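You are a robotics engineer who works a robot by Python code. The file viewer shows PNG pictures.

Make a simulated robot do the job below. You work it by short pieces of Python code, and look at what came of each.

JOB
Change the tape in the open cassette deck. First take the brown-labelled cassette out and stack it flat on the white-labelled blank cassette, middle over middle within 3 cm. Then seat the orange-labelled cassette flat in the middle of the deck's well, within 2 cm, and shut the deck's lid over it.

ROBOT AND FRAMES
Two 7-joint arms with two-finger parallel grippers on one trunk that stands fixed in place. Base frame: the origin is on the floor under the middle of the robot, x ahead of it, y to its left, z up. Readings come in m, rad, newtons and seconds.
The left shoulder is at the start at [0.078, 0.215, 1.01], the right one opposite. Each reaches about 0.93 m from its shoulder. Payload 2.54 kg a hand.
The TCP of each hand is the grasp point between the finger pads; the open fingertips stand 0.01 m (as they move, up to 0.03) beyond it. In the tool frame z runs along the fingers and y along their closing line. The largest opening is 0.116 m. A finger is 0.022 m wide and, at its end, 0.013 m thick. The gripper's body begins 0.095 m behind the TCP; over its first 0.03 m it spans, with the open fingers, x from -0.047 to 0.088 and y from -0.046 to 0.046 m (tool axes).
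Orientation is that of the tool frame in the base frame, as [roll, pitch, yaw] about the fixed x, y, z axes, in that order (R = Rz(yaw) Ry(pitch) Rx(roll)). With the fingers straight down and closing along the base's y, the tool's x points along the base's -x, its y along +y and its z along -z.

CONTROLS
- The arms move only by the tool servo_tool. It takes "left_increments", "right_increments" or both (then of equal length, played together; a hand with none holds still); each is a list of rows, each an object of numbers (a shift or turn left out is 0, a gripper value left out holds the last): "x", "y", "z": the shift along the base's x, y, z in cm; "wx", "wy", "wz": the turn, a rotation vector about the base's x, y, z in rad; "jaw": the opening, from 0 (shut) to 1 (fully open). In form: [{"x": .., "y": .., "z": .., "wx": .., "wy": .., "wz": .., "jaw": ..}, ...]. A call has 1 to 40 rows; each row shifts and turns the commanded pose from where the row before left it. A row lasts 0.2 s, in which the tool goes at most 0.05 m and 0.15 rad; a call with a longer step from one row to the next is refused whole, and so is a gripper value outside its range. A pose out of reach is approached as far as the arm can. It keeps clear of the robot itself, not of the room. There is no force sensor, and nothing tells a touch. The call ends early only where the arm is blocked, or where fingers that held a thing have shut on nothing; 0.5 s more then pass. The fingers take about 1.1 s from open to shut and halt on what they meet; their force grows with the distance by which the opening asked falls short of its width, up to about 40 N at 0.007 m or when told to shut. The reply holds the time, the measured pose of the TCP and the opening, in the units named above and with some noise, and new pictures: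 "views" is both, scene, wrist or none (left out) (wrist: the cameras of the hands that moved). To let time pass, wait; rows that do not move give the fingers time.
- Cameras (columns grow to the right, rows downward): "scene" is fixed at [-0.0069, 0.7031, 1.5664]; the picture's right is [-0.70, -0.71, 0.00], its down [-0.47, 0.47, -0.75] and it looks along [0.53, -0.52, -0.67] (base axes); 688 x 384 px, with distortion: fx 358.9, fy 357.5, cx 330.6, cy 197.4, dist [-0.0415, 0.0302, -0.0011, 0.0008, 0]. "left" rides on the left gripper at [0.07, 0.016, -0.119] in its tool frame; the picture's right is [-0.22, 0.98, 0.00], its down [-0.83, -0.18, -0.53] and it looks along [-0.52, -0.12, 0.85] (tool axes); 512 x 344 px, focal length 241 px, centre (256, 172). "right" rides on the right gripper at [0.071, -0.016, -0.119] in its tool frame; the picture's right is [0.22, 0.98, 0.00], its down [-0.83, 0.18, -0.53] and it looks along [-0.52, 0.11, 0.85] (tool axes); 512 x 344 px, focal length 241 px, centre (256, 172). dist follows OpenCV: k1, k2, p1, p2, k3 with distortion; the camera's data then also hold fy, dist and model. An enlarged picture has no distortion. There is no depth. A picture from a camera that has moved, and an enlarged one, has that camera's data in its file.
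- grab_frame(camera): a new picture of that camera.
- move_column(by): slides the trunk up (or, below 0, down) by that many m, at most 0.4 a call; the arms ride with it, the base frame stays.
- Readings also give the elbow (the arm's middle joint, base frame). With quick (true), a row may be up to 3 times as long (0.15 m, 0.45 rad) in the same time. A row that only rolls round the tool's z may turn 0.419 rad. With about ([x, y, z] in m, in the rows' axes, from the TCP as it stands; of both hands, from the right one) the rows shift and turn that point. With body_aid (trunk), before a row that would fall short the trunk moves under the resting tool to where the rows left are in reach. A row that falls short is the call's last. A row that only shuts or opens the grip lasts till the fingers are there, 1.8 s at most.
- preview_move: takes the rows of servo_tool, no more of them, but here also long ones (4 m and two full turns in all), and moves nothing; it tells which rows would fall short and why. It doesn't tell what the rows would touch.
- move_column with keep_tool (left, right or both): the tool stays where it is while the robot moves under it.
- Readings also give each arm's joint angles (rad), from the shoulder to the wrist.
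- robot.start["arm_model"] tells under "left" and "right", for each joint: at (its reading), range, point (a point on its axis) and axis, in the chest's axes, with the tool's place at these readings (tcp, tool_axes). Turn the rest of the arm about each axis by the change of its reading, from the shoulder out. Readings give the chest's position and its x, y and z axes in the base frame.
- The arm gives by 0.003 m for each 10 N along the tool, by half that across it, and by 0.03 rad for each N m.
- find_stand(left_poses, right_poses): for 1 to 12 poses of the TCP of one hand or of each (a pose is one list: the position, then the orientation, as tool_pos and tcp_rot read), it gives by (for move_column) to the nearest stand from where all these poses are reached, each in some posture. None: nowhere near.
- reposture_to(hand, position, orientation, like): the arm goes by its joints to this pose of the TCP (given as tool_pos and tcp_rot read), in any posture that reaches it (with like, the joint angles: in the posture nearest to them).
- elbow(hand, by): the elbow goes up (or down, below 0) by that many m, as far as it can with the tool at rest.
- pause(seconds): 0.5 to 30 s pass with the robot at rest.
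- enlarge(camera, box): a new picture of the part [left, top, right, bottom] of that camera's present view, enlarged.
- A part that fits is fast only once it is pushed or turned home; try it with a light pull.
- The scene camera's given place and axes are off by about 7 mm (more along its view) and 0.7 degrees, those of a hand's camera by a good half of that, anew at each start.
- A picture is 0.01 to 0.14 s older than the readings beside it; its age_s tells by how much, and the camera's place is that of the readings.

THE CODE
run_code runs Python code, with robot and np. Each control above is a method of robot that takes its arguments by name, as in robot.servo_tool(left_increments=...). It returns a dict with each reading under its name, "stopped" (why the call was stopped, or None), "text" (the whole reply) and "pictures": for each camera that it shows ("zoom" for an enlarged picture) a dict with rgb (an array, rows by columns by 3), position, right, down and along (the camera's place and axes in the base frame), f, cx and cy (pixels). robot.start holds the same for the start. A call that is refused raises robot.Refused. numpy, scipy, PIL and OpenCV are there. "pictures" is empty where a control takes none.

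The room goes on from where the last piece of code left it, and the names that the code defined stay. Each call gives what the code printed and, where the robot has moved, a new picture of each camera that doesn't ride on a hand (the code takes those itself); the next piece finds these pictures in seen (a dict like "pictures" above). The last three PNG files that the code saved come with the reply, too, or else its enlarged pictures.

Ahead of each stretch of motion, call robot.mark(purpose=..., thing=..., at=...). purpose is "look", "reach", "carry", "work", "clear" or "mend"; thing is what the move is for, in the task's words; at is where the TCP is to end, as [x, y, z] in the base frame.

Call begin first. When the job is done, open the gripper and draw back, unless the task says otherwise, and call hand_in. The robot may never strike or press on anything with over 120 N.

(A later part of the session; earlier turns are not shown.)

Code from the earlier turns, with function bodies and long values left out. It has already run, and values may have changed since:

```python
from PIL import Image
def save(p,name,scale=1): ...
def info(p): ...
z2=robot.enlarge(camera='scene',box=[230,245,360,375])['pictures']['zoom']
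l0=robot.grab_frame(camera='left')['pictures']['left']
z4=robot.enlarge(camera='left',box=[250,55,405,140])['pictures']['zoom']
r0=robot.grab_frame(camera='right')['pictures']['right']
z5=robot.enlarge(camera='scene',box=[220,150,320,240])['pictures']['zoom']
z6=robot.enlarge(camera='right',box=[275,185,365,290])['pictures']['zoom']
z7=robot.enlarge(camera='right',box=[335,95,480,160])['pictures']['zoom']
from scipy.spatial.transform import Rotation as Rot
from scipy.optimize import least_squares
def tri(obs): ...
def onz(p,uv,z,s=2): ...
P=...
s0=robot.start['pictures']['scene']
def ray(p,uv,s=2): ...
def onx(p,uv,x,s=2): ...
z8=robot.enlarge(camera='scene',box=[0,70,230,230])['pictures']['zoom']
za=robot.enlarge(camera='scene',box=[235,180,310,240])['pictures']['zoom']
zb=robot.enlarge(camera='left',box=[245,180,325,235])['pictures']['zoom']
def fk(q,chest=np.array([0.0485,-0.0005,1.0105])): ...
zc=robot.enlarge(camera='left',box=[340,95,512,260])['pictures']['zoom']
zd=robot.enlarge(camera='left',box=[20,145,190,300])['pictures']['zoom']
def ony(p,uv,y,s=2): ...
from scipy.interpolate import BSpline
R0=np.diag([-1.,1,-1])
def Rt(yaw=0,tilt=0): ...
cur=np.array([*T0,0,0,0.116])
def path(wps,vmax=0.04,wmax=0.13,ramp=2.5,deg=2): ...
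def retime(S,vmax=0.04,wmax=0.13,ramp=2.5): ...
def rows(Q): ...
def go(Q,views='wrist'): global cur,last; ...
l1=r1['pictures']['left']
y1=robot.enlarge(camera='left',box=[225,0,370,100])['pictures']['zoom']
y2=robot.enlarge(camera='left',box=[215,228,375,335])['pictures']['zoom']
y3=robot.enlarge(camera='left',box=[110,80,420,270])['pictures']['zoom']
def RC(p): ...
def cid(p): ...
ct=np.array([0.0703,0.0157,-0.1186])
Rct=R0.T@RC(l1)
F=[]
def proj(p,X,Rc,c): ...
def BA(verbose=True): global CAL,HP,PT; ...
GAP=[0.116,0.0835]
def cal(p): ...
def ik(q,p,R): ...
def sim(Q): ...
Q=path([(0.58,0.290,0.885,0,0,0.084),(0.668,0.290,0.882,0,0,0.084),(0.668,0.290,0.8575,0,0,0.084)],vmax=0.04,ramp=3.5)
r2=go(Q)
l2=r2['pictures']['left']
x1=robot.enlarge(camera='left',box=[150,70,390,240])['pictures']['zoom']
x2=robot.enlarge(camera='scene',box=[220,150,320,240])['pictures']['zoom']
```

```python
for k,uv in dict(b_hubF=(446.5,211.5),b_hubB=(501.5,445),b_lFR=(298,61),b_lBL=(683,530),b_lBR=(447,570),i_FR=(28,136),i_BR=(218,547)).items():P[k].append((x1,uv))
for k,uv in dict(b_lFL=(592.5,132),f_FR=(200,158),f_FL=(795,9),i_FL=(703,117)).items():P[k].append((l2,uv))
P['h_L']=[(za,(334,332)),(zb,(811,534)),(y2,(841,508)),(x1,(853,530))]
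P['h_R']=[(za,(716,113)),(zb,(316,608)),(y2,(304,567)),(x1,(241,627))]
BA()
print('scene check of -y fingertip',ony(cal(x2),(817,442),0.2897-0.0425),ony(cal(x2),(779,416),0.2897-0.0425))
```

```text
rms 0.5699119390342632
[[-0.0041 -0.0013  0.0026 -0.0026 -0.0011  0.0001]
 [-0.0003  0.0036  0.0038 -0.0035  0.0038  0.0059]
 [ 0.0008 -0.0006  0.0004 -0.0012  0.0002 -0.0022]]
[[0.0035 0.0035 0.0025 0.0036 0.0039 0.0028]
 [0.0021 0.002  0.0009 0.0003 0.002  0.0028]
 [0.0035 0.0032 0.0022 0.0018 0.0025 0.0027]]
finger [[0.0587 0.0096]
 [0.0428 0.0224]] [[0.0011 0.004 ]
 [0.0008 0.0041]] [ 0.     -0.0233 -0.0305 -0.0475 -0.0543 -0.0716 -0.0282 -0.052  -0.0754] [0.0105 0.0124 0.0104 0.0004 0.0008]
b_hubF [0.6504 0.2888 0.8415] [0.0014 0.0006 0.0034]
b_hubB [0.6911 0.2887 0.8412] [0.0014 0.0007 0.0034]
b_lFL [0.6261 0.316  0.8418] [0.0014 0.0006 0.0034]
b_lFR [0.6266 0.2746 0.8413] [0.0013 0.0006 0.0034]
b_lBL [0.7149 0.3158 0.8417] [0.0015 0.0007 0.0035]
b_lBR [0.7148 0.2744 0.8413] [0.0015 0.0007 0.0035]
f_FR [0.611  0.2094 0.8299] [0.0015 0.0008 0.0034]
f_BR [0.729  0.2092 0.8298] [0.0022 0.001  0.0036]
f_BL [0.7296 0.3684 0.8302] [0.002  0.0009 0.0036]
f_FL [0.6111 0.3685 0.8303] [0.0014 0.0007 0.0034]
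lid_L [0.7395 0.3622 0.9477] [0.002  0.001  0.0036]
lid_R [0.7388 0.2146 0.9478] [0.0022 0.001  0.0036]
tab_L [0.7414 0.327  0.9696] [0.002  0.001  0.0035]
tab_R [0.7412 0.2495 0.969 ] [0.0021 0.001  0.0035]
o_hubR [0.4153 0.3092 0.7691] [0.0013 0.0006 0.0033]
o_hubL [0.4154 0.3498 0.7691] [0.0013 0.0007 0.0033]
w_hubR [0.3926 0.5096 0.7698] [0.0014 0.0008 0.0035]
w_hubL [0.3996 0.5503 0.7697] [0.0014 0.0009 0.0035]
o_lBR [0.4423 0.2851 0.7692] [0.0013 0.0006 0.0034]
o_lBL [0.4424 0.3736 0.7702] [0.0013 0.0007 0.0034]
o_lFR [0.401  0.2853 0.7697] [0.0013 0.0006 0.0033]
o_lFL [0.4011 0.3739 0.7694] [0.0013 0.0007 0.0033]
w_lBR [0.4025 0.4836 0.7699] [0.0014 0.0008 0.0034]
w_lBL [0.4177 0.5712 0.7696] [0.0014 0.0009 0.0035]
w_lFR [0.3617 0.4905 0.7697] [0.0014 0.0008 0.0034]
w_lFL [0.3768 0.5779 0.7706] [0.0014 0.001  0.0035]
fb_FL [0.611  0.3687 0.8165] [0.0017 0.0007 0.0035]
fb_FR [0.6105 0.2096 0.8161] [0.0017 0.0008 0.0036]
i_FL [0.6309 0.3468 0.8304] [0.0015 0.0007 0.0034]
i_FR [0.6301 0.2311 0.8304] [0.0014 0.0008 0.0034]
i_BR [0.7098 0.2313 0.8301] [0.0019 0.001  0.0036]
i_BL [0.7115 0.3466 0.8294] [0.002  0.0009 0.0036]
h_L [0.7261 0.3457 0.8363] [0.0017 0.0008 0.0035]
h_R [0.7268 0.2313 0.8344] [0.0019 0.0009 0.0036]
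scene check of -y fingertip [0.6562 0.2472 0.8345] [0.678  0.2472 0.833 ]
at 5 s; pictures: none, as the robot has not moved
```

```python
print('knob',tri([(cal(z2),(469,284)),(cal(z7),(640,615))]),'toggle',tri([(cal(s0),(388,691)),(cal(l0),(868,210)),(cal(r0),(962,345))]))
r3=go([np.r_[cur[:5],0.059]])
x3=robot.enlarge(camera='left',box=[150,70,390,240])['pictures']['zoom']; save(x3,'x3.png',2)
Qc=path([(0.668,0.290,0.884,0,0,0.059),(0.60,0.305,0.886,5,0,0.059),(0.43,0.48,0.876,72,0,0.059),(0.3957,0.5275,0.85,80.2,0,0.059),(0.3957,0.5275,0.812,80.2,0,0.059)],vmax=0.04,wmax=0.14,ramp=2.5)
sim(Qc);print(robot.preview_move(left_increments=rows(Qc))['text'])
```

```text
knob (array([0.4693, 0.4915, 0.8123]), [np.float64(0.0), np.float64(0.0)]) toggle (array([0.4677, 0.6658, 0.792 ]), [np.float64(2.7), np.float64(0.7), np.float64(2.6)])
cmd [0.668  0.29   0.8575 0.     0.     0.059 ] stopped None
  time 5.7
  left_tool_pos [0.6685, 0.2896, 0.8575]
  left_tcp_rot [-3.14, 0.001, -3.14]
  left_finger_gap 0.0636
  left_joint angles [-1.063, 2.564, 0.84, 1.154, -1.002, 1.381, -2.779]
  left_elbow [0.3474, 0.3918, 1.1439]
  chest position [0.0485, -0.0005, 1.0104]
[0.6656 0.2905 0.8697 0.1734 0.     0.059 ] q [-1.04  2.56  0.84  1.16 -1.    1.4  -2.78] el [0.345 0.394 1.151] wr [0.666 0.29  1.105]
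[0.6464 0.2948 0.8836 1.5914 0.     0.059 ] q [-0.98  2.51  0.83  1.25 -1.    1.41 -2.72] el [0.328 0.408 1.162] wr [0.646 0.295 1.119]
[0.6115 0.3077 0.8851 6.2128 0.     0.059 ] q [-0.89  2.42  0.79  1.41 -1.03  1.39 -2.59] el [0.3   0.435 1.17 ] wr [0.612 0.308 1.12 ]
[ 0.584   0.3276  0.8844 13.7426  0.      0.059 ] q [-0.82  2.34  0.74  1.51 -1.06  1.39 -2.45] el [0.273 0.457 1.172] wr [0.584 0.328 1.119]
[ 0.5612  0.3474  0.8834 21.2781  0.      0.059 ] q [-0.75  2.27  0.69  1.59 -1.08  1.39 -2.33] el [0.25  0.475 1.17 ] wr [0.561 0.347 1.118]
[ 0.5402  0.3672  0.8824 28.8136  0.      0.059 ] q [-0.69  2.19  0.64  1.65 -1.11  1.4  -2.21] el [0.227 0.492 1.166] wr [0.54  0.367 1.117]
[ 0.5205  0.3869  0.8813 36.3491  0.      0.059 ] q [-0.62  2.12  0.59  1.7  -1.14  1.42 -2.09] el [0.204 0.506 1.159] wr [0.521 0.387 1.116]
[ 0.5013  0.4067  0.8801 43.8846  0.      0.059 ] q [-0.54  2.05  0.54  1.74 -1.18  1.45 -1.98] el [0.182 0.52  1.148] wr [0.501 0.407 1.115]
[ 0.4819  0.4268  0.8785 51.4201  0.      0.059 ] q [-0.46  1.97  0.49  1.77 -1.22  1.49 -1.87] el [0.159 0.533 1.133] wr [0.482 0.427 1.114]
[ 0.4622  0.4476  0.8763 58.9556  0.      0.059 ] q [-0.36  1.88  0.43  1.8  -1.28  1.56 -1.76] el [0.136 0.546 1.111] wr [0.462 0.448 1.111]
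[ 0.4419  0.4696  0.8731 66.4912  0.      0.059 ] q [-0.24  1.76  0.38  1.82 -1.36  1.65 -1.66] el [0.114 0.557 1.077] wr [0.442 0.47  1.108]
[ 0.4201  0.4945  0.867  74.0182  0.      0.059 ] q [-0.09  1.57  0.35  1.84 -1.5   1.82 -1.58] el [0.098 0.565 1.017] wr [0.42  0.494 1.102]
[ 0.4015  0.5195  0.8476 78.8247  0.      0.059 ] q [-0.02  1.34  0.43  1.84 -1.7   2.02 -1.58] el [0.095 0.557 0.938] wr [0.402 0.52  1.083]
[ 0.3962  0.5268  0.8245 80.0755  0.      0.059 ] q [-0.07  1.27  0.47  1.85 -1.78  2.03 -1.6 ] el [0.09  0.551 0.913] wr [0.396 0.527 1.059]
[ 0.3957  0.5275  0.812  80.2     0.      0.059 ] q [-0.09  1.24  0.48  1.85 -1.81  2.02 -1.61] el [0.087 0.549 0.905] wr [0.396 0.527 1.047]
every row is in reach
at 6 s; pictures: scene, x3.png
```

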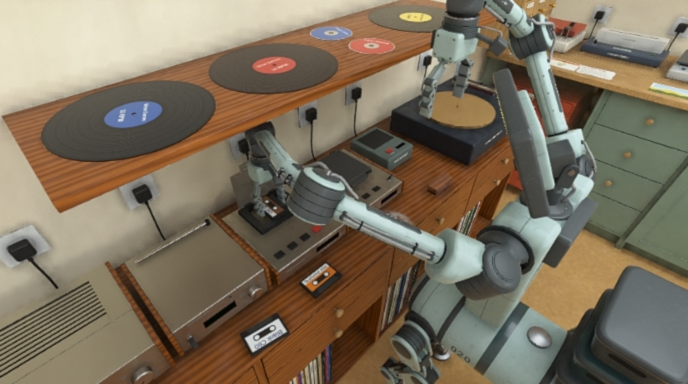

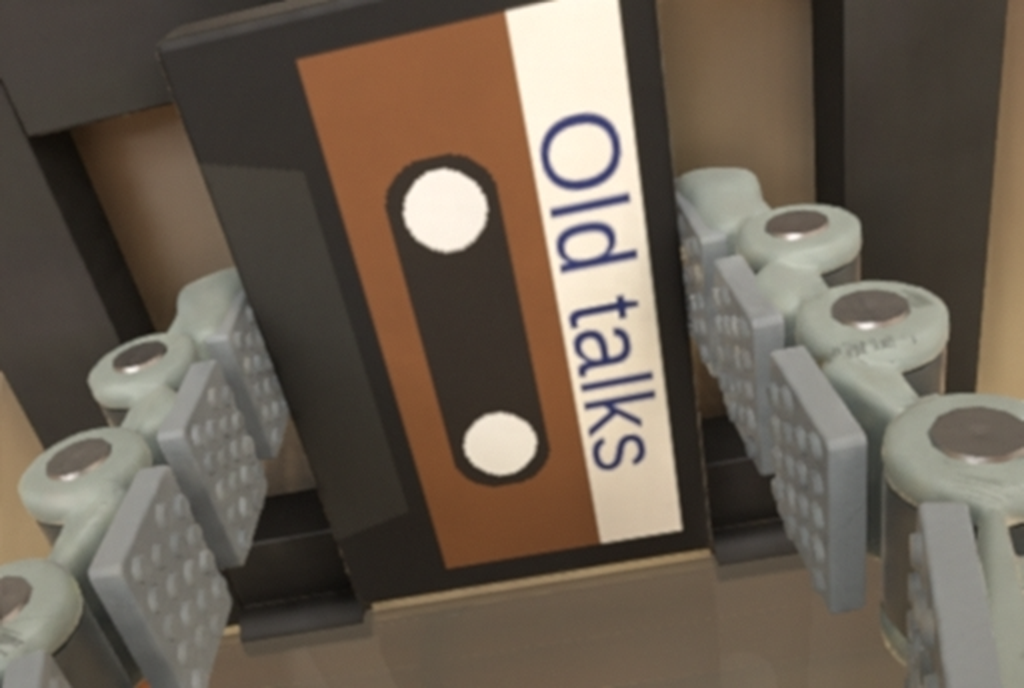

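```python
for side,d in [(1,dict(topN=(702,240),p2aN=(716,261),p2bN=(757,321),p3aN=(772,354),p3bN=(834,441),j3=(796,222),j2=(870,306),j1=(979,432))),(-1,dict(topN=(219,341),p2aN=(215,364),p2bN=(180,431),p3aN=(171,468),p3bN=(116,570),j3=(139,356),j2=(79,456)))]:
    for n,uv in d.items():F.append((x3,uv,side,n,2))
GAP.append(0.0636)
g=0.059
Qc=path([(0.668,0.290,0.884,0,0,g),(0.60,0.305,0.886,5,0,g),(0.43,0.48,0.880,72,0,g),(0.3952,0.5280,0.855,80.2,0,g),(0.3952,0.5280,0.7995,80.2,0,g)],vmax=0.04,wmax=0.14,ramp=3.5)
Qc=np.vstack([Qc,[0.3952,0.5280,0.7975,80.2,0,g]])
robot.mark(purpose='carry',thing='brown-labelled cassette',at=[0.3952,0.528,0.7975])
r4=go(Qc)
l4=r4['pictures']['left'];save(l4,'l4.png',2)
x4=robot.enlarge(camera='left',box=[150,70,390,240])['pictures']['zoom']; save(x4,'x4.png',2)
x5=robot.enlarge(camera='scene',box=[225,295,305,370])['pictures']['zoom']; save(x5,'x5.png',2)
```

```text
cmd [ 0.3952  0.528   0.7975 80.2     0.      0.059 ] stopped stopped in row 14 (left hand): the arm was blocked; the commanded pose is now the measured one
  time 8.8
  left_tool_pos [0.4229, 0.4695, 0.8706]
  left_tcp_rot [-3.102, -0.044, -1.952]
  left_finger_gap 0.0652
  left_joint angles [-0.12, 1.588, 0.384, 1.862, -1.426, 1.78, -1.63]
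  left_elbow [0.098, 0.5667, 1.0212]
  chest position [0.0479, -0.0019, 1.0097]
at 9 s; pictures: scene, l4.png, x4.png, x5.png
```

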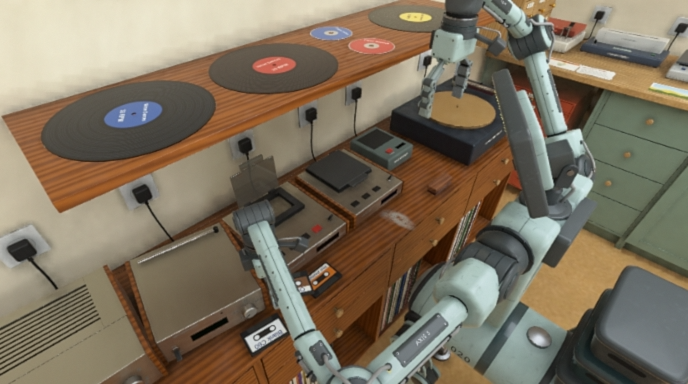

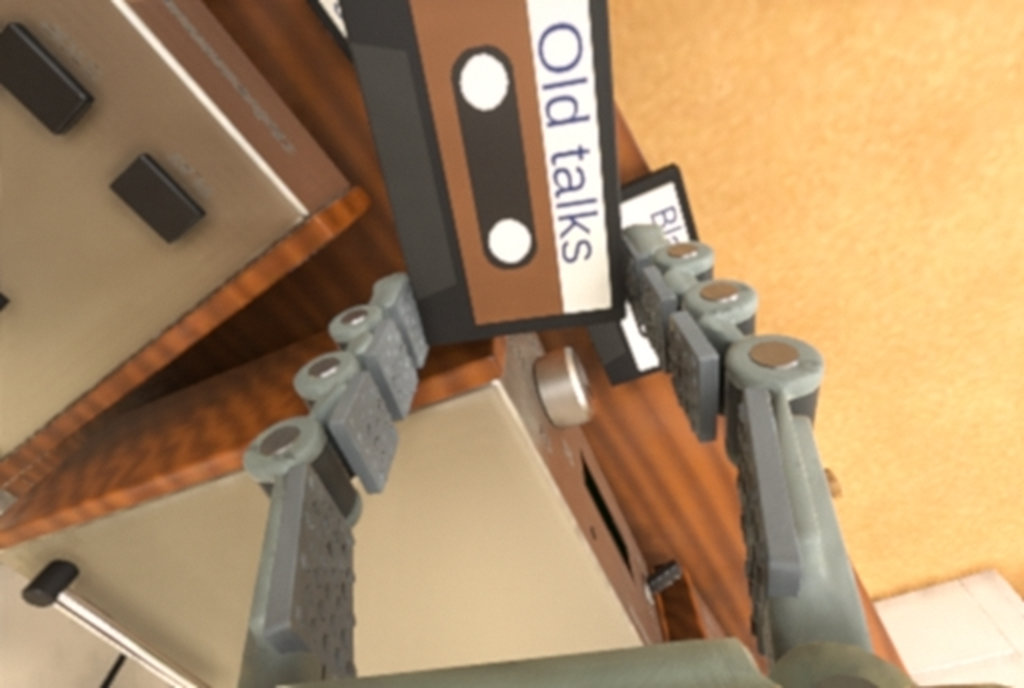

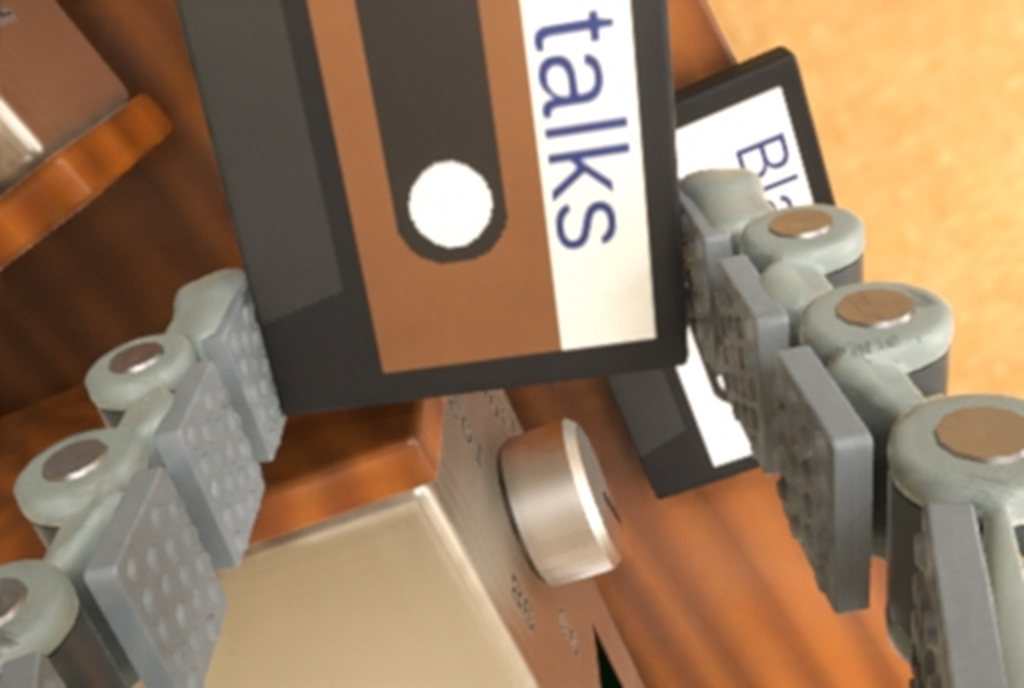

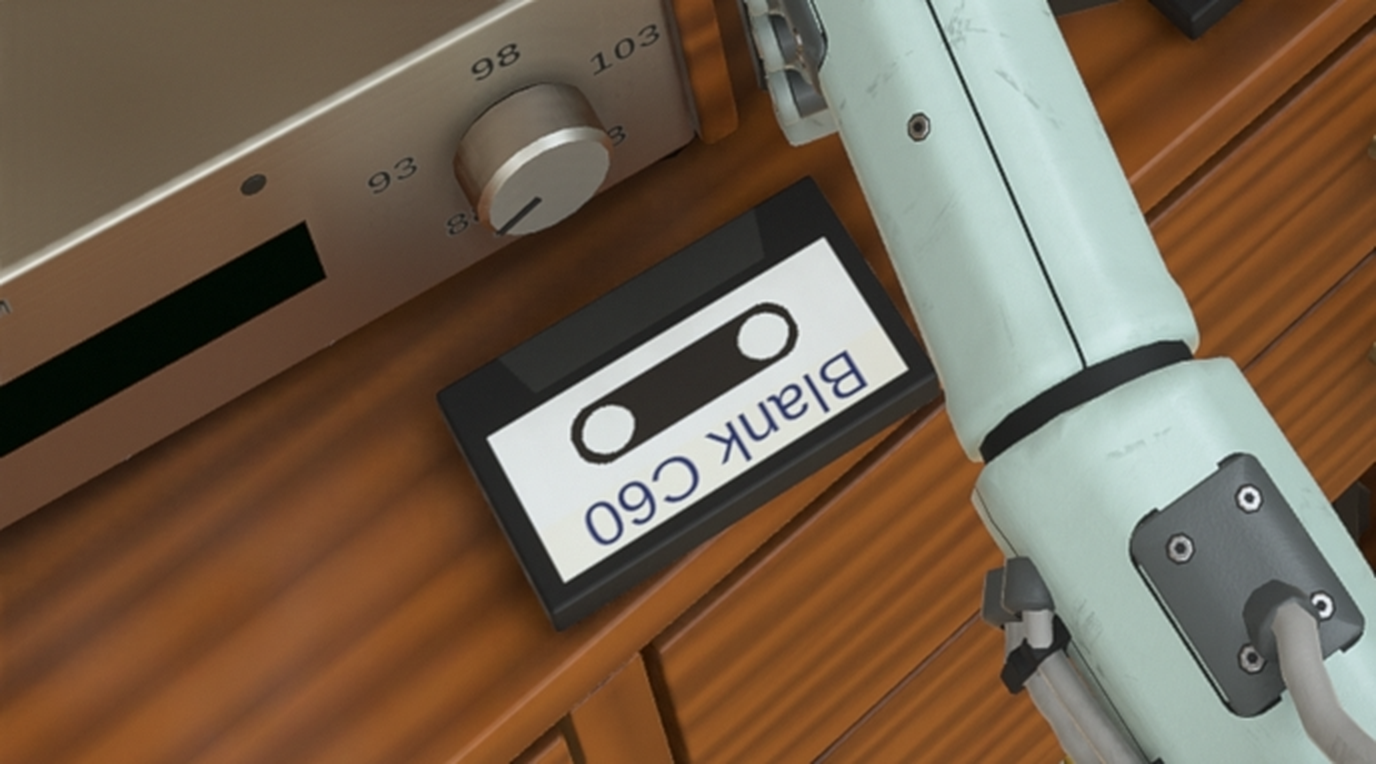

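```python
print(r4['text'])
s4=seen['scene'];save(s4,'s4.png',2)
w1=robot.enlarge(camera='scene',box=[90,200,300,384])['pictures']['zoom']; save(w1,'w1.png',2); print(info(w1))
a=Image.fromarray(s0['rgb']).crop((0,180,340,384)).resize((1360,816),Image.LANCZOS);a.save('s0c.png')
b=Image.fromarray(s4['rgb']).crop((0,180,340,384)).resize((1360,816),Image.LANCZOS);b.save('s4c.png')
```

```text
time: 8.8
left_tool_pos: [0.4229, 0.4695, 0.8706]
left_tcp_rot: [-3.102, -0.044, -1.952]
left_finger_gap: 0.0652
left_joint angles: [-0.12, 1.588, 0.384, 1.862, -1.426, 1.78, -1.63]
left_elbow: [0.098, 0.5667, 1.0212]
right_tool_pos: [0.333, 0.0294, 1.2038]
right_tcp_rot: [3.14, -0.001, 3.141]
right_finger_gap: 0.116
right_joint angles: [2.449, 0.204, -1.347, 1.386, -0.707, 2.012, -1.648]
right_elbow: [0.2954, -0.2687, 1.2779]
left joints allow a turn about the tool's z of: [1.222, -4.538]
trunk travel left (down, up): [-0.247, 0.042]
chest position: [0.0479, -0.0019, 1.0097]
chest axes: [[1.0, 0.0004, -0.0009], [-0.0004, 1.0, 0.0013], [0.0009, -0.0013, 1.0]]
stopped in row 14 (left hand): the arm was blocked; the commanded pose is now the measured one
{'position': array([-0.0069,  0.7031,  1.5664]), 'right': array([-0.7021, -0.7121,  0.    ]), 'down': array([-0.4748,  0.4681, -0.7453]), 'along': array([ 0.5307, -0.5233, -0.6667]), 'f': 729.0, 'cx': 623.6, 'cy': -5.4, 'age_s': 0.029}
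at 9 s; pictures: w1.png, s0c.png, s4c.png
```

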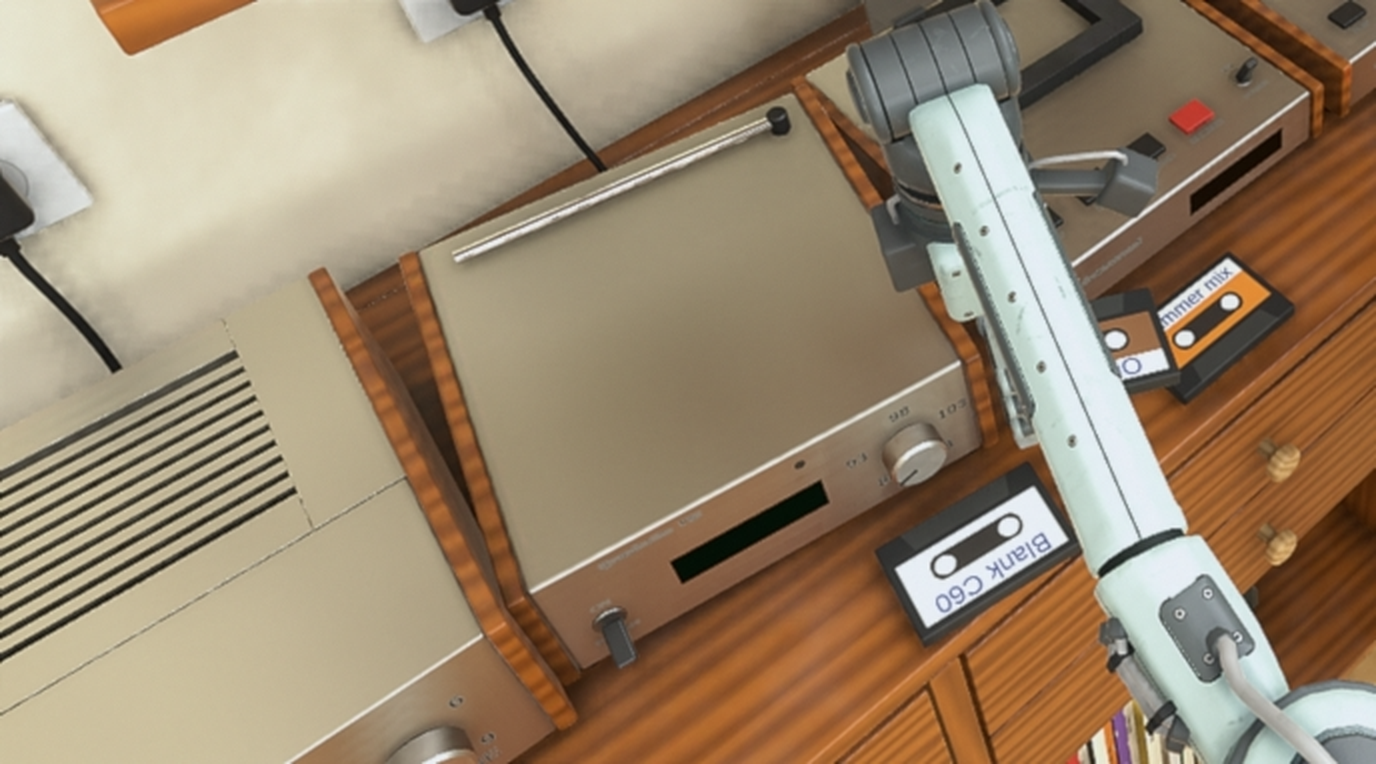

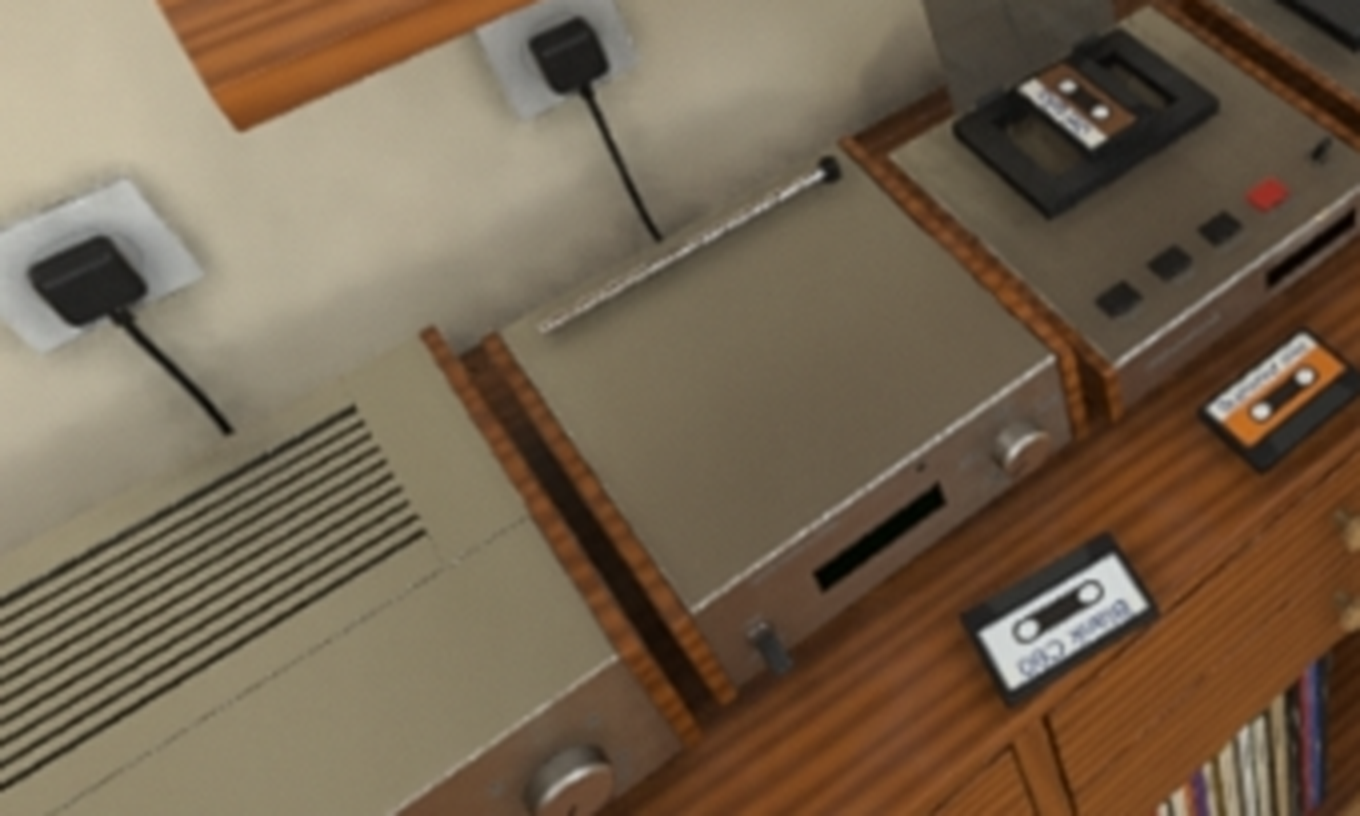

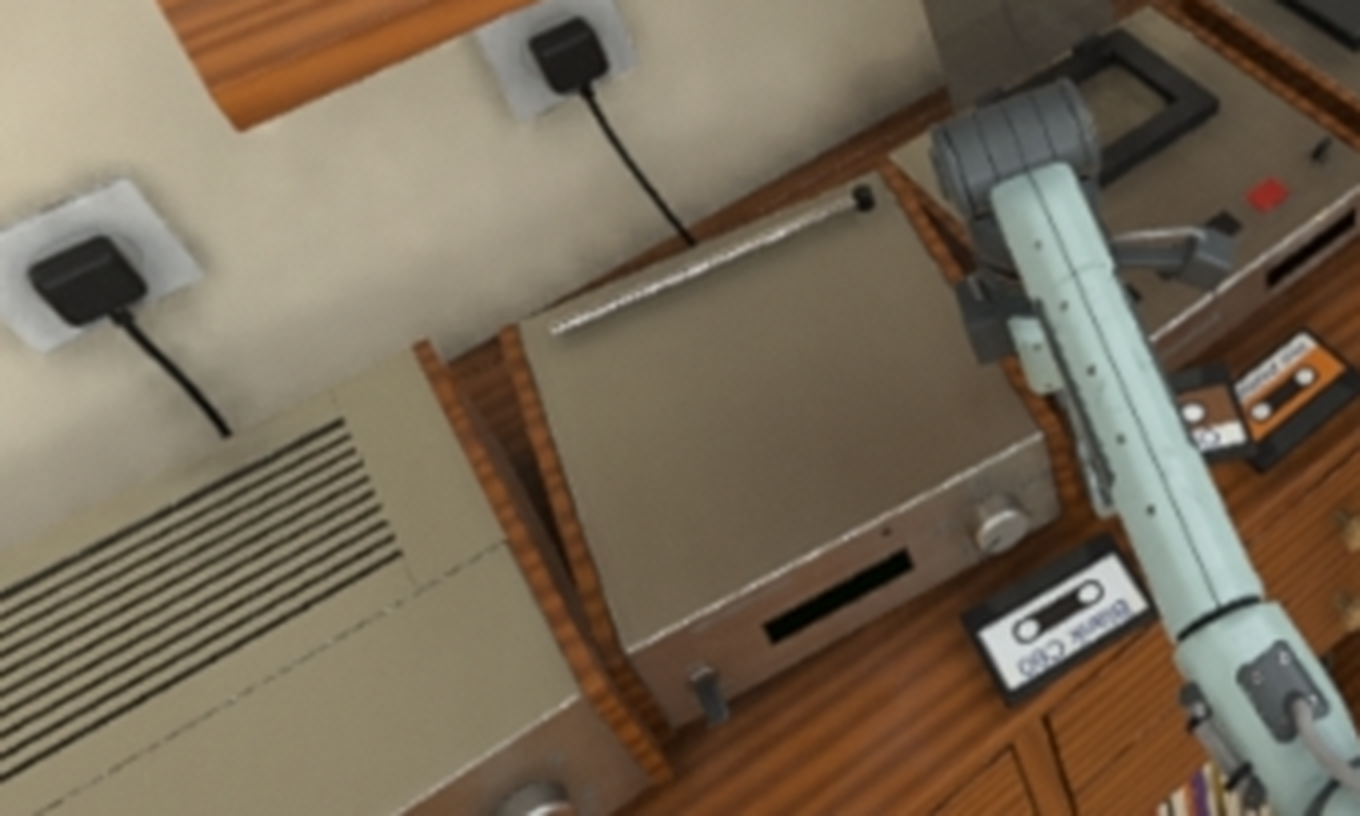

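```python
A0,e=tri([(cal(z2),(507,141)),(cal(z4),(640,642)),(cal(l1),(1003,265))]);print('tuner FR before',A0,e)
print('tuner FR now',tri([(cal(w1),(960,360)),(cal(x4),(420,487))]))
def sc(uv,z):return onz(cal(s0),(uv[0]/4,uv[1]/4+180),z,s=1)
zt=A0[2]
B=np.array([sc(u,zt) for u in[(1053,355),(693,610),(500,333),(838,148)]]);N=np.array([sc(u,zt) for u in[(1041,434),(628,652),(520,323),(877,171)]])
print(B,B.mean(0));print(N,N.mean(0));print('shift',N.mean(0)-B.mean(0),np.linalg.norm(N.mean(0)-B.mean(0)),np.linalg.norm(N-B,axis=1))
ang=lambda v:np.degrees(np.arctan2(v[1],v[0]))
print(ang(B[1]-B[0]),ang(N[1]-N[0]))
for za_ in(0.87,0.89):
    Ba=np.array([sc(u,za_) for u in[(617,657),(420,333)]]);Na=np.array([sc(u,za_) for u in[(578,695),(414,345)]]);print('amp',Ba,Na,ang(Ba[1]-Ba[0]),ang(Na[1]-Na[0]))
print('knob face',tri([(cal(x5),(548,188)),(cal(x4),(598,498))]), 'pointer end',tri([(cal(x5),(497,234)),(cal(x4),(621,522))]),tri([(cal(x5),(540,199)),(cal(x4),(606,494))]))
print('white',tri([(cal(x5),(825,237)),(cal(x4),(600,165))])[0],onz(cal(x5),(765,333),0.7698),onz(cal(x5),(607,430),0.7698),onz(cal(x4),(781,86),0.7698),onz(cal(x4),(714,466),0.7698))
print('wood corner',onz(cal(x4),(412,438),zt+0.002),onz(cal(x4),(436,476),zt+0.002))
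# held cassette pose by PnP. model: x along the long side (front -), y toward the text side
CM=dict(hubF=(-0.0204,0),hubB=(0.0204,0),lFL=(-0.0443,0.0271),lFR=(-0.0443,-0.0143),lBL=(0.0443,0.0271),lBR=(0.0443,-0.0143),mB=(0.0443,0.0128))
def pnp(obs,p0,Rg):
    def res(x):
        R=Rot.from_rotvec(x[3:]).as_matrix()@Rg
        return np.concatenate([proj(p,x[:3]+R@np.r_[CM[n],0],RC(cal(p)),cal(p)['position'])-uv for p,n,uv in obs])
    s=least_squares(res,np.r_[p0,0,0,0],x_scale=0.01);R=Rot.from_rotvec(s.x[3:]).as_matrix()@Rg
    return s.x[:3],R,np.sqrt(np.mean(s.fun**2))
print('mB',onz(cal(x1),(601,545),0.8414)-[0.6707,0.2887,0])
pc,Rc_,e=pnp([(l4,'hubF',(484,81)),(x4,'hubB',(451,204)),(x4,'lBL',(656,338)),(x4,'lBR',(383,373)),(x4,'mB',(562,351))],[0.41,0.43,0.855],Rot.from_euler('z',68,degrees=True).as_matrix())
print(pc,Rot.from_matrix(Rc_).as_euler('xyz',degrees=True),e)
Tn=np.array(r4['left_tool_pos']);Rn=Rot.from_euler('xyz',r4['left_tcp_rot']).as_matrix()
print('in tool',Rn.T@(pc-Tn),Rot.from_matrix(R0@Rn.T@Rc_).as_euler('xyz',degrees=True))
print('tool',Rot.from_matrix(Rn@R0).as_euler('xyz',degrees=True))
for x in(-0.05,0.05):
  for y in(-0.032,0.032):print('corner',pc+Rc_@[x,y,0])
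for x in(-0.011,0.011):
  for y in(-0.0326,-0.046):print('finger',Tn+Rn@[x,y,0.026])
w2=robot.enlarge(camera='left',box=[130,0,390,180])['pictures']['zoom']; save(w2,'w2.png',2);print(info(w2))
w3=robot.enlarge(camera='scene',box=[235,260,325,325])['pictures']['zoom']; save(w3,'w3.png',2)
```

```text
tuner FR before [0.487  0.4507 0.8539] [np.float64(1.3), np.float64(1.0), np.float64(0.4)]
tuner FR now (array([0.4479, 0.4886, 0.8558]), [np.float64(1.1), np.float64(1.1)])
[[0.4897 0.45   0.8539]
 [0.4893 0.6867 0.8539]
 [0.7456 0.6875 0.8539]
 [0.7408 0.4502 0.8539]] [0.6164 0.5686 0.8539]
[[0.4489 0.4892 0.8539]
 [0.4913 0.7219 0.8539]
 [0.7446 0.6753 0.8539]
 [0.7018 0.4427 0.8539]] [0.5967 0.5823 0.8539]
shift [-0.0197  0.0136  0.    ] 0.023965886383431136 [0.0566 0.0352 0.0123 0.0398]
90.09313106821598 79.67286475955534
amp [[0.4815 0.7267 0.87  ]
 [0.7633 0.7232 0.87  ]] [[0.4763 0.7492 0.87  ]
 [0.7564 0.7292 0.87  ]] -0.6940509972557632 -4.0775238889415
amp [[0.4676 0.726  0.89  ]
 [0.7413 0.7227 0.89  ]] [[0.4625 0.7479 0.89  ]
 [0.7346 0.7285 0.89  ]] -0.6940509972557672 -4.0775238889415055
knob face (array([0.4352, 0.5337, 0.8132]), [np.float64(0.0), np.float64(0.0)]) pointer end (array([0.4368, 0.5472, 0.8064]), [np.float64(0.8), np.float64(0.8)]) (array([0.4347, 0.5359, 0.8106]), [np.float64(0.8), np.float64(0.8)])
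white [0.4018 0.4835 0.7701] [0.3928 0.5092 0.7698] [0.3996 0.5501 0.7698] [0.3609 0.4898 0.7698] [0.4165 0.5696 0.7698]
wood corner [0.4423 0.4796 0.8559] [0.4432 0.4877 0.8559]
mB [0.0445 0.013  0.8414]
[0.4074 0.4334 0.8518] [-0.3166 -6.4981 65.1811] 0.6426309661121884
in tool [0.0384 0.0018 0.0204] [ 2.1089 -8.8901 -3.3523]
tool [-2.2685  2.521  68.1586]
corner [0.4155 0.3748 0.8463]
corner [0.3575 0.4017 0.846 ]
corner [0.4573 0.465  0.8577]
corner [0.3992 0.4919 0.8573]
finger [0.4578 0.4662 0.8455]
finger [0.4702 0.4612 0.846 ]
finger [0.4496 0.4458 0.8464]
finger [0.462  0.4408 0.8469]
{'position': array([0.3797, 0.4158, 0.9907]), 'right': array([-0.8279,  0.559 , -0.0464]), 'down': array([0.4643, 0.7293, 0.5026]), 'along': array([ 0.3148,  0.3946, -0.8633]), 'f': 459.9, 'cx': 248.4, 'cy': 328.7, 'age_s': 0.027}
at 9 s; pictures: w2.png, w3.png
```

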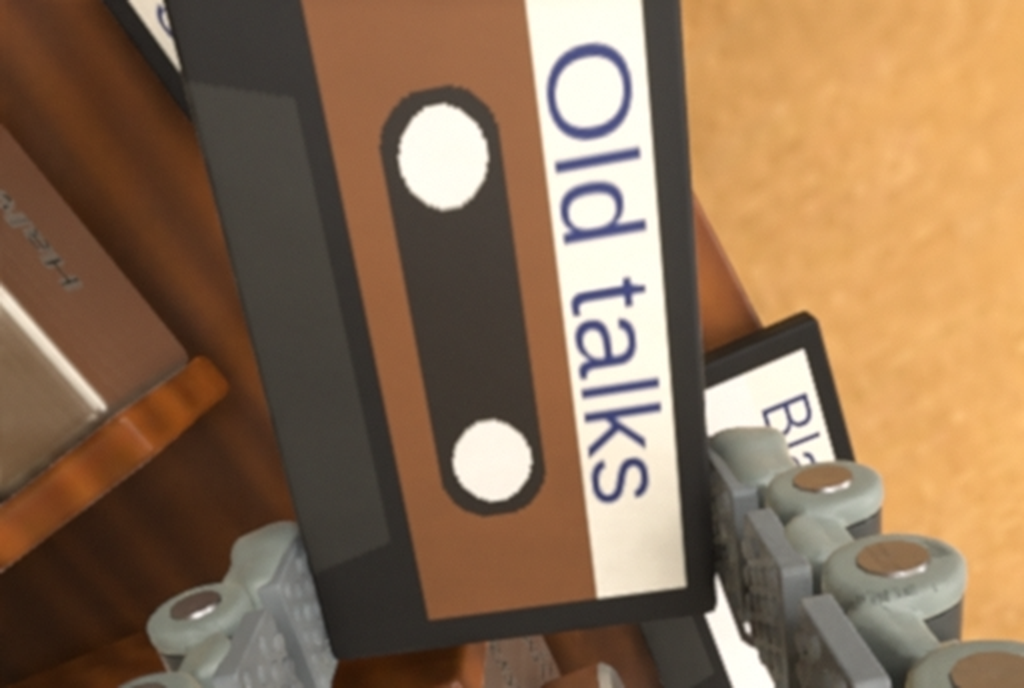

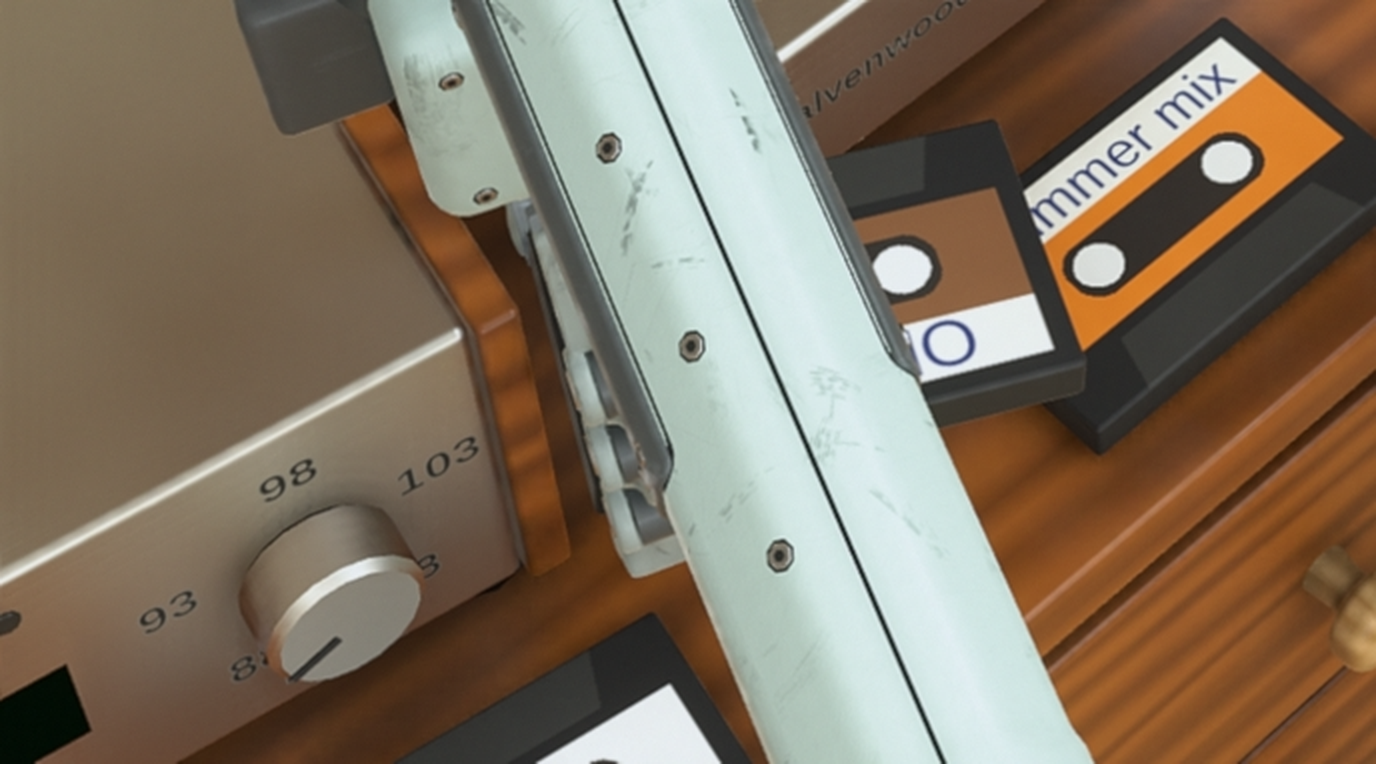

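```python
# state: x,y,z,yaw,tilt,gap,roll
def RS(q): return Rot.from_euler('xyz',[q[6],-q[4],q[3]],degrees=True).as_matrix()@R0
def state(p,R,g):
    e=Rot.from_matrix(R@R0).as_euler('xyz',degrees=True);return np.r_[p,e[2],-e[1],g,e[0]]
def path(wps,vmax=0.04,wmax=0.13,ramp=2.5,deg=2,start=None):
    C=np.array([cur if start is None else start]+[(list(w)+[0])[:7] for w in wps],float);k=min(deg,len(C)-1)
    t=np.r_[[0]*k,np.linspace(0,1,len(C)-k+1),[1]*k]
    return retime(BSpline(t,C,k)(np.linspace(0,1,2001)),vmax,wmax,ramp)
def retime(S,vmax=0.04,wmax=0.13,ramp=2.5):
    d=np.diff(S,axis=0)
    c=np.maximum(np.linalg.norm(d[:,:3],axis=1)/vmax,np.radians(np.linalg.norm(d[:,[3,4,6]],axis=1))/wmax)+1e-9
    s=np.r_[0,np.cumsum(c)];L=s[-1];n=1
    while True:
        i=np.arange(n);v=np.minimum(1,np.minimum(i+1,n-i)/(ramp+0.5))
        if v.sum()>=L:break
        n+=1
    ss=np.cumsum(v)/v.sum()*L
    return np.array([np.interp(ss,s,S[:,j]) for j in range(7)]).T
def rows(Q,start=None):
    out=[];p=cur if start is None else start
    for q in Q:
        d=(q[:3]-p[:3])*100;w=Rot.from_matrix(RS(q)@RS(p).T).as_rotvec()
        r=dict(x=d[0],y=d[1],z=d[2],wx=w[0],wy=w[1],wz=w[2]);r={k:v for k,v in r.items() if abs(v)>1e-9}
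        if abs(q[5]-p[5])>1e-7:r['jaw']=min(1,max(0,q[5]/0.116))
        out.append({k:float(v) for k,v in r.items()} or {'x':0.0});p=q
    return out
def sim(Q):
    q=last['left_joint angles']
    for w in Q:
        q=ik(q,w[:3],RS(w));pts=fk(q)[2];print(np.round(w,3),'q',np.round(q,2),'el',np.round(pts[3],3),'wr',np.round(pts[5],3))
def tipz(g): return 0.0295-0.058+np.sqrt(0.058**2-(g/2-0.0142)**2)
def grid(lo,hi,h=0.005):
    ax=[np.linspace(a,b,max(2,int(np.ceil(abs(b-a)/h))+1)) for a,b in zip(lo,hi)]
    return np.array(np.meshgrid(*ax)).reshape(3,-1).T
BODY=np.vstack([grid((-0.047,-0.046,-0.135),(0.088,0.046,-0.095),0.01),grid((-0.062,-0.046,-0.18),(0.09,0.046,-0.125),0.012),grid((-0.045,-0.045,-0.275),(0.045,0.045,-0.18),0.012)])
def handpts(g):
    t=tipz(g);f=np.vstack([grid((-0.011,g/2,t-0.02),(0.011,g/2+0.013,t)),grid((-0.0125,g/2,t-0.085),(0.0125,g/2+0.022,t-0.02))])
    return dict(fing=np.vstack([f,f*[1,-1,1]]),body=BODY)
def box(c,h,yaw=0):return (np.array(c),np.array(h),Rot.from_euler('z',yaw,degrees=True).as_matrix())
def lohi(lo,hi):return box((np.array(lo)+hi)/2,(np.array(hi)-lo)/2)
print('deck corners',tri([(cal(z2),(598,152)),(cal(z4),(499,606)),(cal(l1),(828,237))]),tri([(cal(z5),(1329,616)),(cal(l0),(446,307)),(cal(r0),(598,291))]),'toggle',tri([(cal(z5),(1213,550)),(cal(l0),(474,339)),(cal(r0),(612,325))]))
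print('table edge',onz(cal(l1),(0,125),0.758),onz(cal(l1),(400,22),0.758))
OB=dict(tuner=box((0.595,0.5823,0.807),(0.131,0.128,0.050),-10.4),knob=box((0.447,0.532,0.813),(0.012,0.0165,0.0165),-10.4),
 tswitch=box((0.474,0.697,0.795),(0.014,0.008,0.015),-10.4),amp=lohi((0.46,0.72,0.757),(0.78,1.1,0.89)),
 deck=lohi((0.484,0.155,0.757),(0.75,0.423,0.819)),keys=lohi((0.51,0.22,0.816),(0.55,0.40,0.826)),dswitch=lohi((0.515,0.18,0.816),(0.545,0.205,0.845)),frame=lohi((0.611,0.209,0.816),(0.73,0.369,0.83)),
 lid=lohi((0.727,0.214,0.83),(0.743,0.363,0.97)),shelf=lohi((0.515,-0.8,1.21),(0.86,0.73,1.24)),table=lohi((0.365,-1,0.7),(0.86,1.2,0.7575)),wall=lohi((0.81,-1,0.7),(0.9,1.2,1.5)))
def clear(Q,held=None,gap=None,start=None,skip=()):
    S=np.vstack([cur if start is None else start,Q]);out={}
    for i in range(len(S)-1):
      for a in(0.25,0.5,0.75,1):
        q=S[i]*(1-a)+S[i+1]*a;parts=handpts(gap or q[5])
        if held is not None:parts['held']=held
        R=RS(q)
        for pn,X in parts.items():
            W=X@R.T+q[:3]
            for n,(c,h,Rb) in OB.items():
                if n in skip:continue
                d=np.abs((W-c)@Rb)-h;m=(np.linalg.norm(np.maximum(d,0),axis=1)+np.minimum(d.max(1),0)).min()
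                if m<out.get((pn,n),(0.035,))[0]:out[(pn,n)]=(m,i+a)
    for k,v in sorted(out.items(),key=lambda kv:kv[1][0]):print('  ',k,'%.1f mm at row %.2f'%(v[0]*1000,v[1]))
pc,Rc_,e=pnp([(w2,'hubF',(443.5,157)),(w2,'hubB',(492,461)),(x4,'hubB',(451,204)),(x4,'lBL',(656,338)),(x4,'lBR',(383,373)),(x4,'mB',(562,351)),(w2,'lBL',(686,586)),(w2,'lBR',(428,620))],[0.41,0.43,0.855],Rot.from_euler('z',68,degrees=True).as_matrix())
print(pc,Rot.from_matrix(Rc_).as_euler('xyz',degrees=True),e)
cur=state(Tn,Rn,0.059)
hp_,hR=Rn.T@(pc-Tn),Rn.T@Rc_
CAS=grid((-0.05,-0.032,-0.012),(0.05,0.032,0))
Rw=Rot.from_euler('z',80.15,degrees=True).as_matrix();Wc=np.array([0.3961,0.5298,0.7698])
def forcas(p,R,g=0.059):
    Rtool=R@hR.T;return state(p-Rtool@hp_,Rtool,g)
fin=forcas(Wc+Rw@[0.003,0.009,0.0125],Rw);hov=forcas(Wc+Rw@[0.003,0.016,0.035],Rw);print(fin,hov)
hi=forcas(Wc+Rw@[0.0,0.028,0.105],Rw)
w_1=cur.copy();w_1[:3]+=[-0.02,-0.008,0.03]
Qm=path([w_1,hi,hov],vmax=0.028,ramp=2.5)
sim(Qm);clear(Qm,held=CAS@hR.T+hp_,gap=0.0652);print(robot.preview_move(left_increments=rows(np.vstack([Qm,fin])))['text'])
clear([fin],held=CAS@hR.T+hp_,gap=0.075,start=hov)
```

```text
deck corners (array([0.4816, 0.4126, 0.816 ]), [np.float64(0.3), np.float64(0.6), np.float64(0.4)]) (array([0.4776, 0.1664, 0.8152]), [np.float64(2.7), np.float64(5.7), np.float64(3.1)]) toggle (array([0.511 , 0.1907, 0.8388]), [np.float64(3.3), np.float64(2.6), np.float64(2.1)])
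table edge [0.3654 0.0509 0.758 ] [0.3677 0.2518 0.758 ]
[0.4076 0.4335 0.8511] [-0.3993 -7.0502 65.2763] 0.6272985202961304
[ 0.3938  0.5751  0.7969 83.1372 -9.5416  0.059  -1.5055] [ 0.3869  0.5763  0.8194 83.1372 -9.5416  0.059  -1.5055]
[ 0.418  0.469  0.878 68.28  -2.578  0.059 -2.262] q [-0.1   1.57  0.4   1.88 -1.43  1.82 -1.62] el [0.097 0.565 1.015] wr [0.413 0.482 1.112]
[ 0.407  0.474  0.89  69.48  -3.14   0.059 -2.201] q [-0.06  1.51  0.44  1.88 -1.45  1.91 -1.6 ] el [0.096 0.564 0.998] wr [0.403 0.489 1.124]
[ 0.395  0.496  0.896 72.681 -4.641  0.059 -2.038] q [-0.03  1.43  0.5   1.83 -1.5   2.02 -1.61] el [0.095 0.563 0.972] wr [0.393 0.517 1.13 ]
[ 0.388  0.521  0.895 76.024 -6.208  0.059 -1.868] q [-0.03  1.38  0.55  1.77 -1.55  2.09 -1.64] el [0.094 0.56  0.955] wr [0.387 0.548 1.128]
[ 0.383  0.546  0.887 79.21  -7.701  0.059 -1.706] q [-0.04  1.34  0.59  1.7  -1.6   2.12 -1.67] el [0.092 0.558 0.942] wr [0.382 0.578 1.12 ]
[ 0.381  0.564  0.869 81.633 -8.837  0.059 -1.582] q [-0.06  1.3   0.61  1.65 -1.65  2.12 -1.71] el [0.09  0.555 0.929] wr [0.38  0.601 1.101]
[ 0.383  0.574  0.845 82.832 -9.398  0.059 -1.521] q [-0.08  1.27  0.6   1.62 -1.7   2.09 -1.74] el [0.087 0.552 0.916] wr [0.382 0.612 1.077]
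[ 0.385  0.576  0.828 83.107 -9.528  0.059 -1.507] q [-0.1   1.25  0.59  1.61 -1.72  2.06 -1.75] el [0.085 0.55  0.909] wr [0.384 0.615 1.06 ]
[ 0.387  0.576  0.819 83.137 -9.542  0.059 -1.505] q [-0.1   1.24  0.58  1.61 -1.73  2.04 -1.76] el [0.085 0.549 0.906] wr [0.385 0.616 1.051]
   ('fing', 'knob') 5.3 mm at row 7.75
   ('held', 'tuner') 6.9 mm at row 0.25
   ('fing', 'tuner') 9.3 mm at row 2.25
   ('held', 'knob') 21.6 mm at row 9.00
   ('fing', 'table') 34.3 mm at row 9.00
every row is in reach
   ('fing', 'tuner') 5.3 mm at row 1.00
   ('fing', 'knob') 5.7 mm at row 0.25
   ('held', 'table') 12.8 mm at row 1.00
   ('fing', 'table') 14.2 mm at row 1.00
   ('held', 'knob') 18.4 mm at row 0.50
   ('held', 'tuner') 31.8 mm at row 1.00
at 9 s; pictures: scene
```

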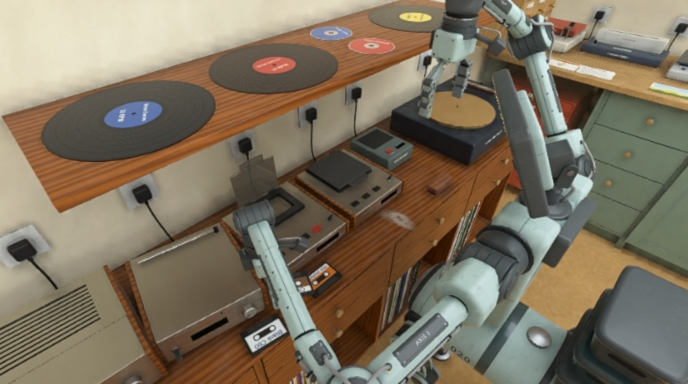

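```python
hov=forcas(Wc+Rw@[0.006,0.022,0.032],Rw);hi=forcas(Wc+Rw@[0.005,0.042,0.09],Rw)
w_1=cur.copy();w_1[:3]+=[-0.03,-0.010,0.028]
Qm=path([w_1,hi,hov],vmax=0.026,ramp=2.5)
clear(Qm,held=CAS@hR.T+hp_,gap=0.0652);t=robot.preview_move(left_increments=rows(Qm))['text'];print(t)
assert 'every row' in t
robot.mark(purpose='mend',thing='brown-labelled cassette',at=[float(v) for v in hov[:3]])
r5=go(Qm)
l5=r5['pictures']['left'];save(l5,'l5.png',2)
w4=robot.enlarge(camera='left',box=[130,0,390,180])['pictures']['zoom']; save(w4,'w4.png',2)
w5=robot.enlarge(camera='scene',box=[215,285,315,380])['pictures']['zoom']; save(w5,'w5.png',2)
```

```text
('held', 'tuner') 7.1 mm at row 0.25
   ('fing', 'tuner') 7.6 mm at row 2.75
   ('fing', 'knob') 10.9 mm at row 10.00
   ('held', 'knob') 27.6 mm at row 10.00
   ('fing', 'table') 31.8 mm at row 10.00
   ('held', 'table') 32.3 mm at row 10.00
every row is in reach
cmd [ 0.3815  0.5802  0.8164 83.1372 -9.5416  0.059  -1.5055] stopped None
  time 11.3
  left_tool_pos [0.38, 0.5806, 0.8172]
  left_tcp_rot [-3.12, -0.166, -1.692]
  left_finger_gap 0.0652
  left_joint angles [-0.602, 1.374, 0.89, 1.607, -1.555, 1.866, -1.763]
  left_elbow [0.0578, 0.56, 0.9593]
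  chest position [0.0469, -0.0007, 1.0087]
at 11 s; pictures: scene, l5.png, w4.png, w5.png
```

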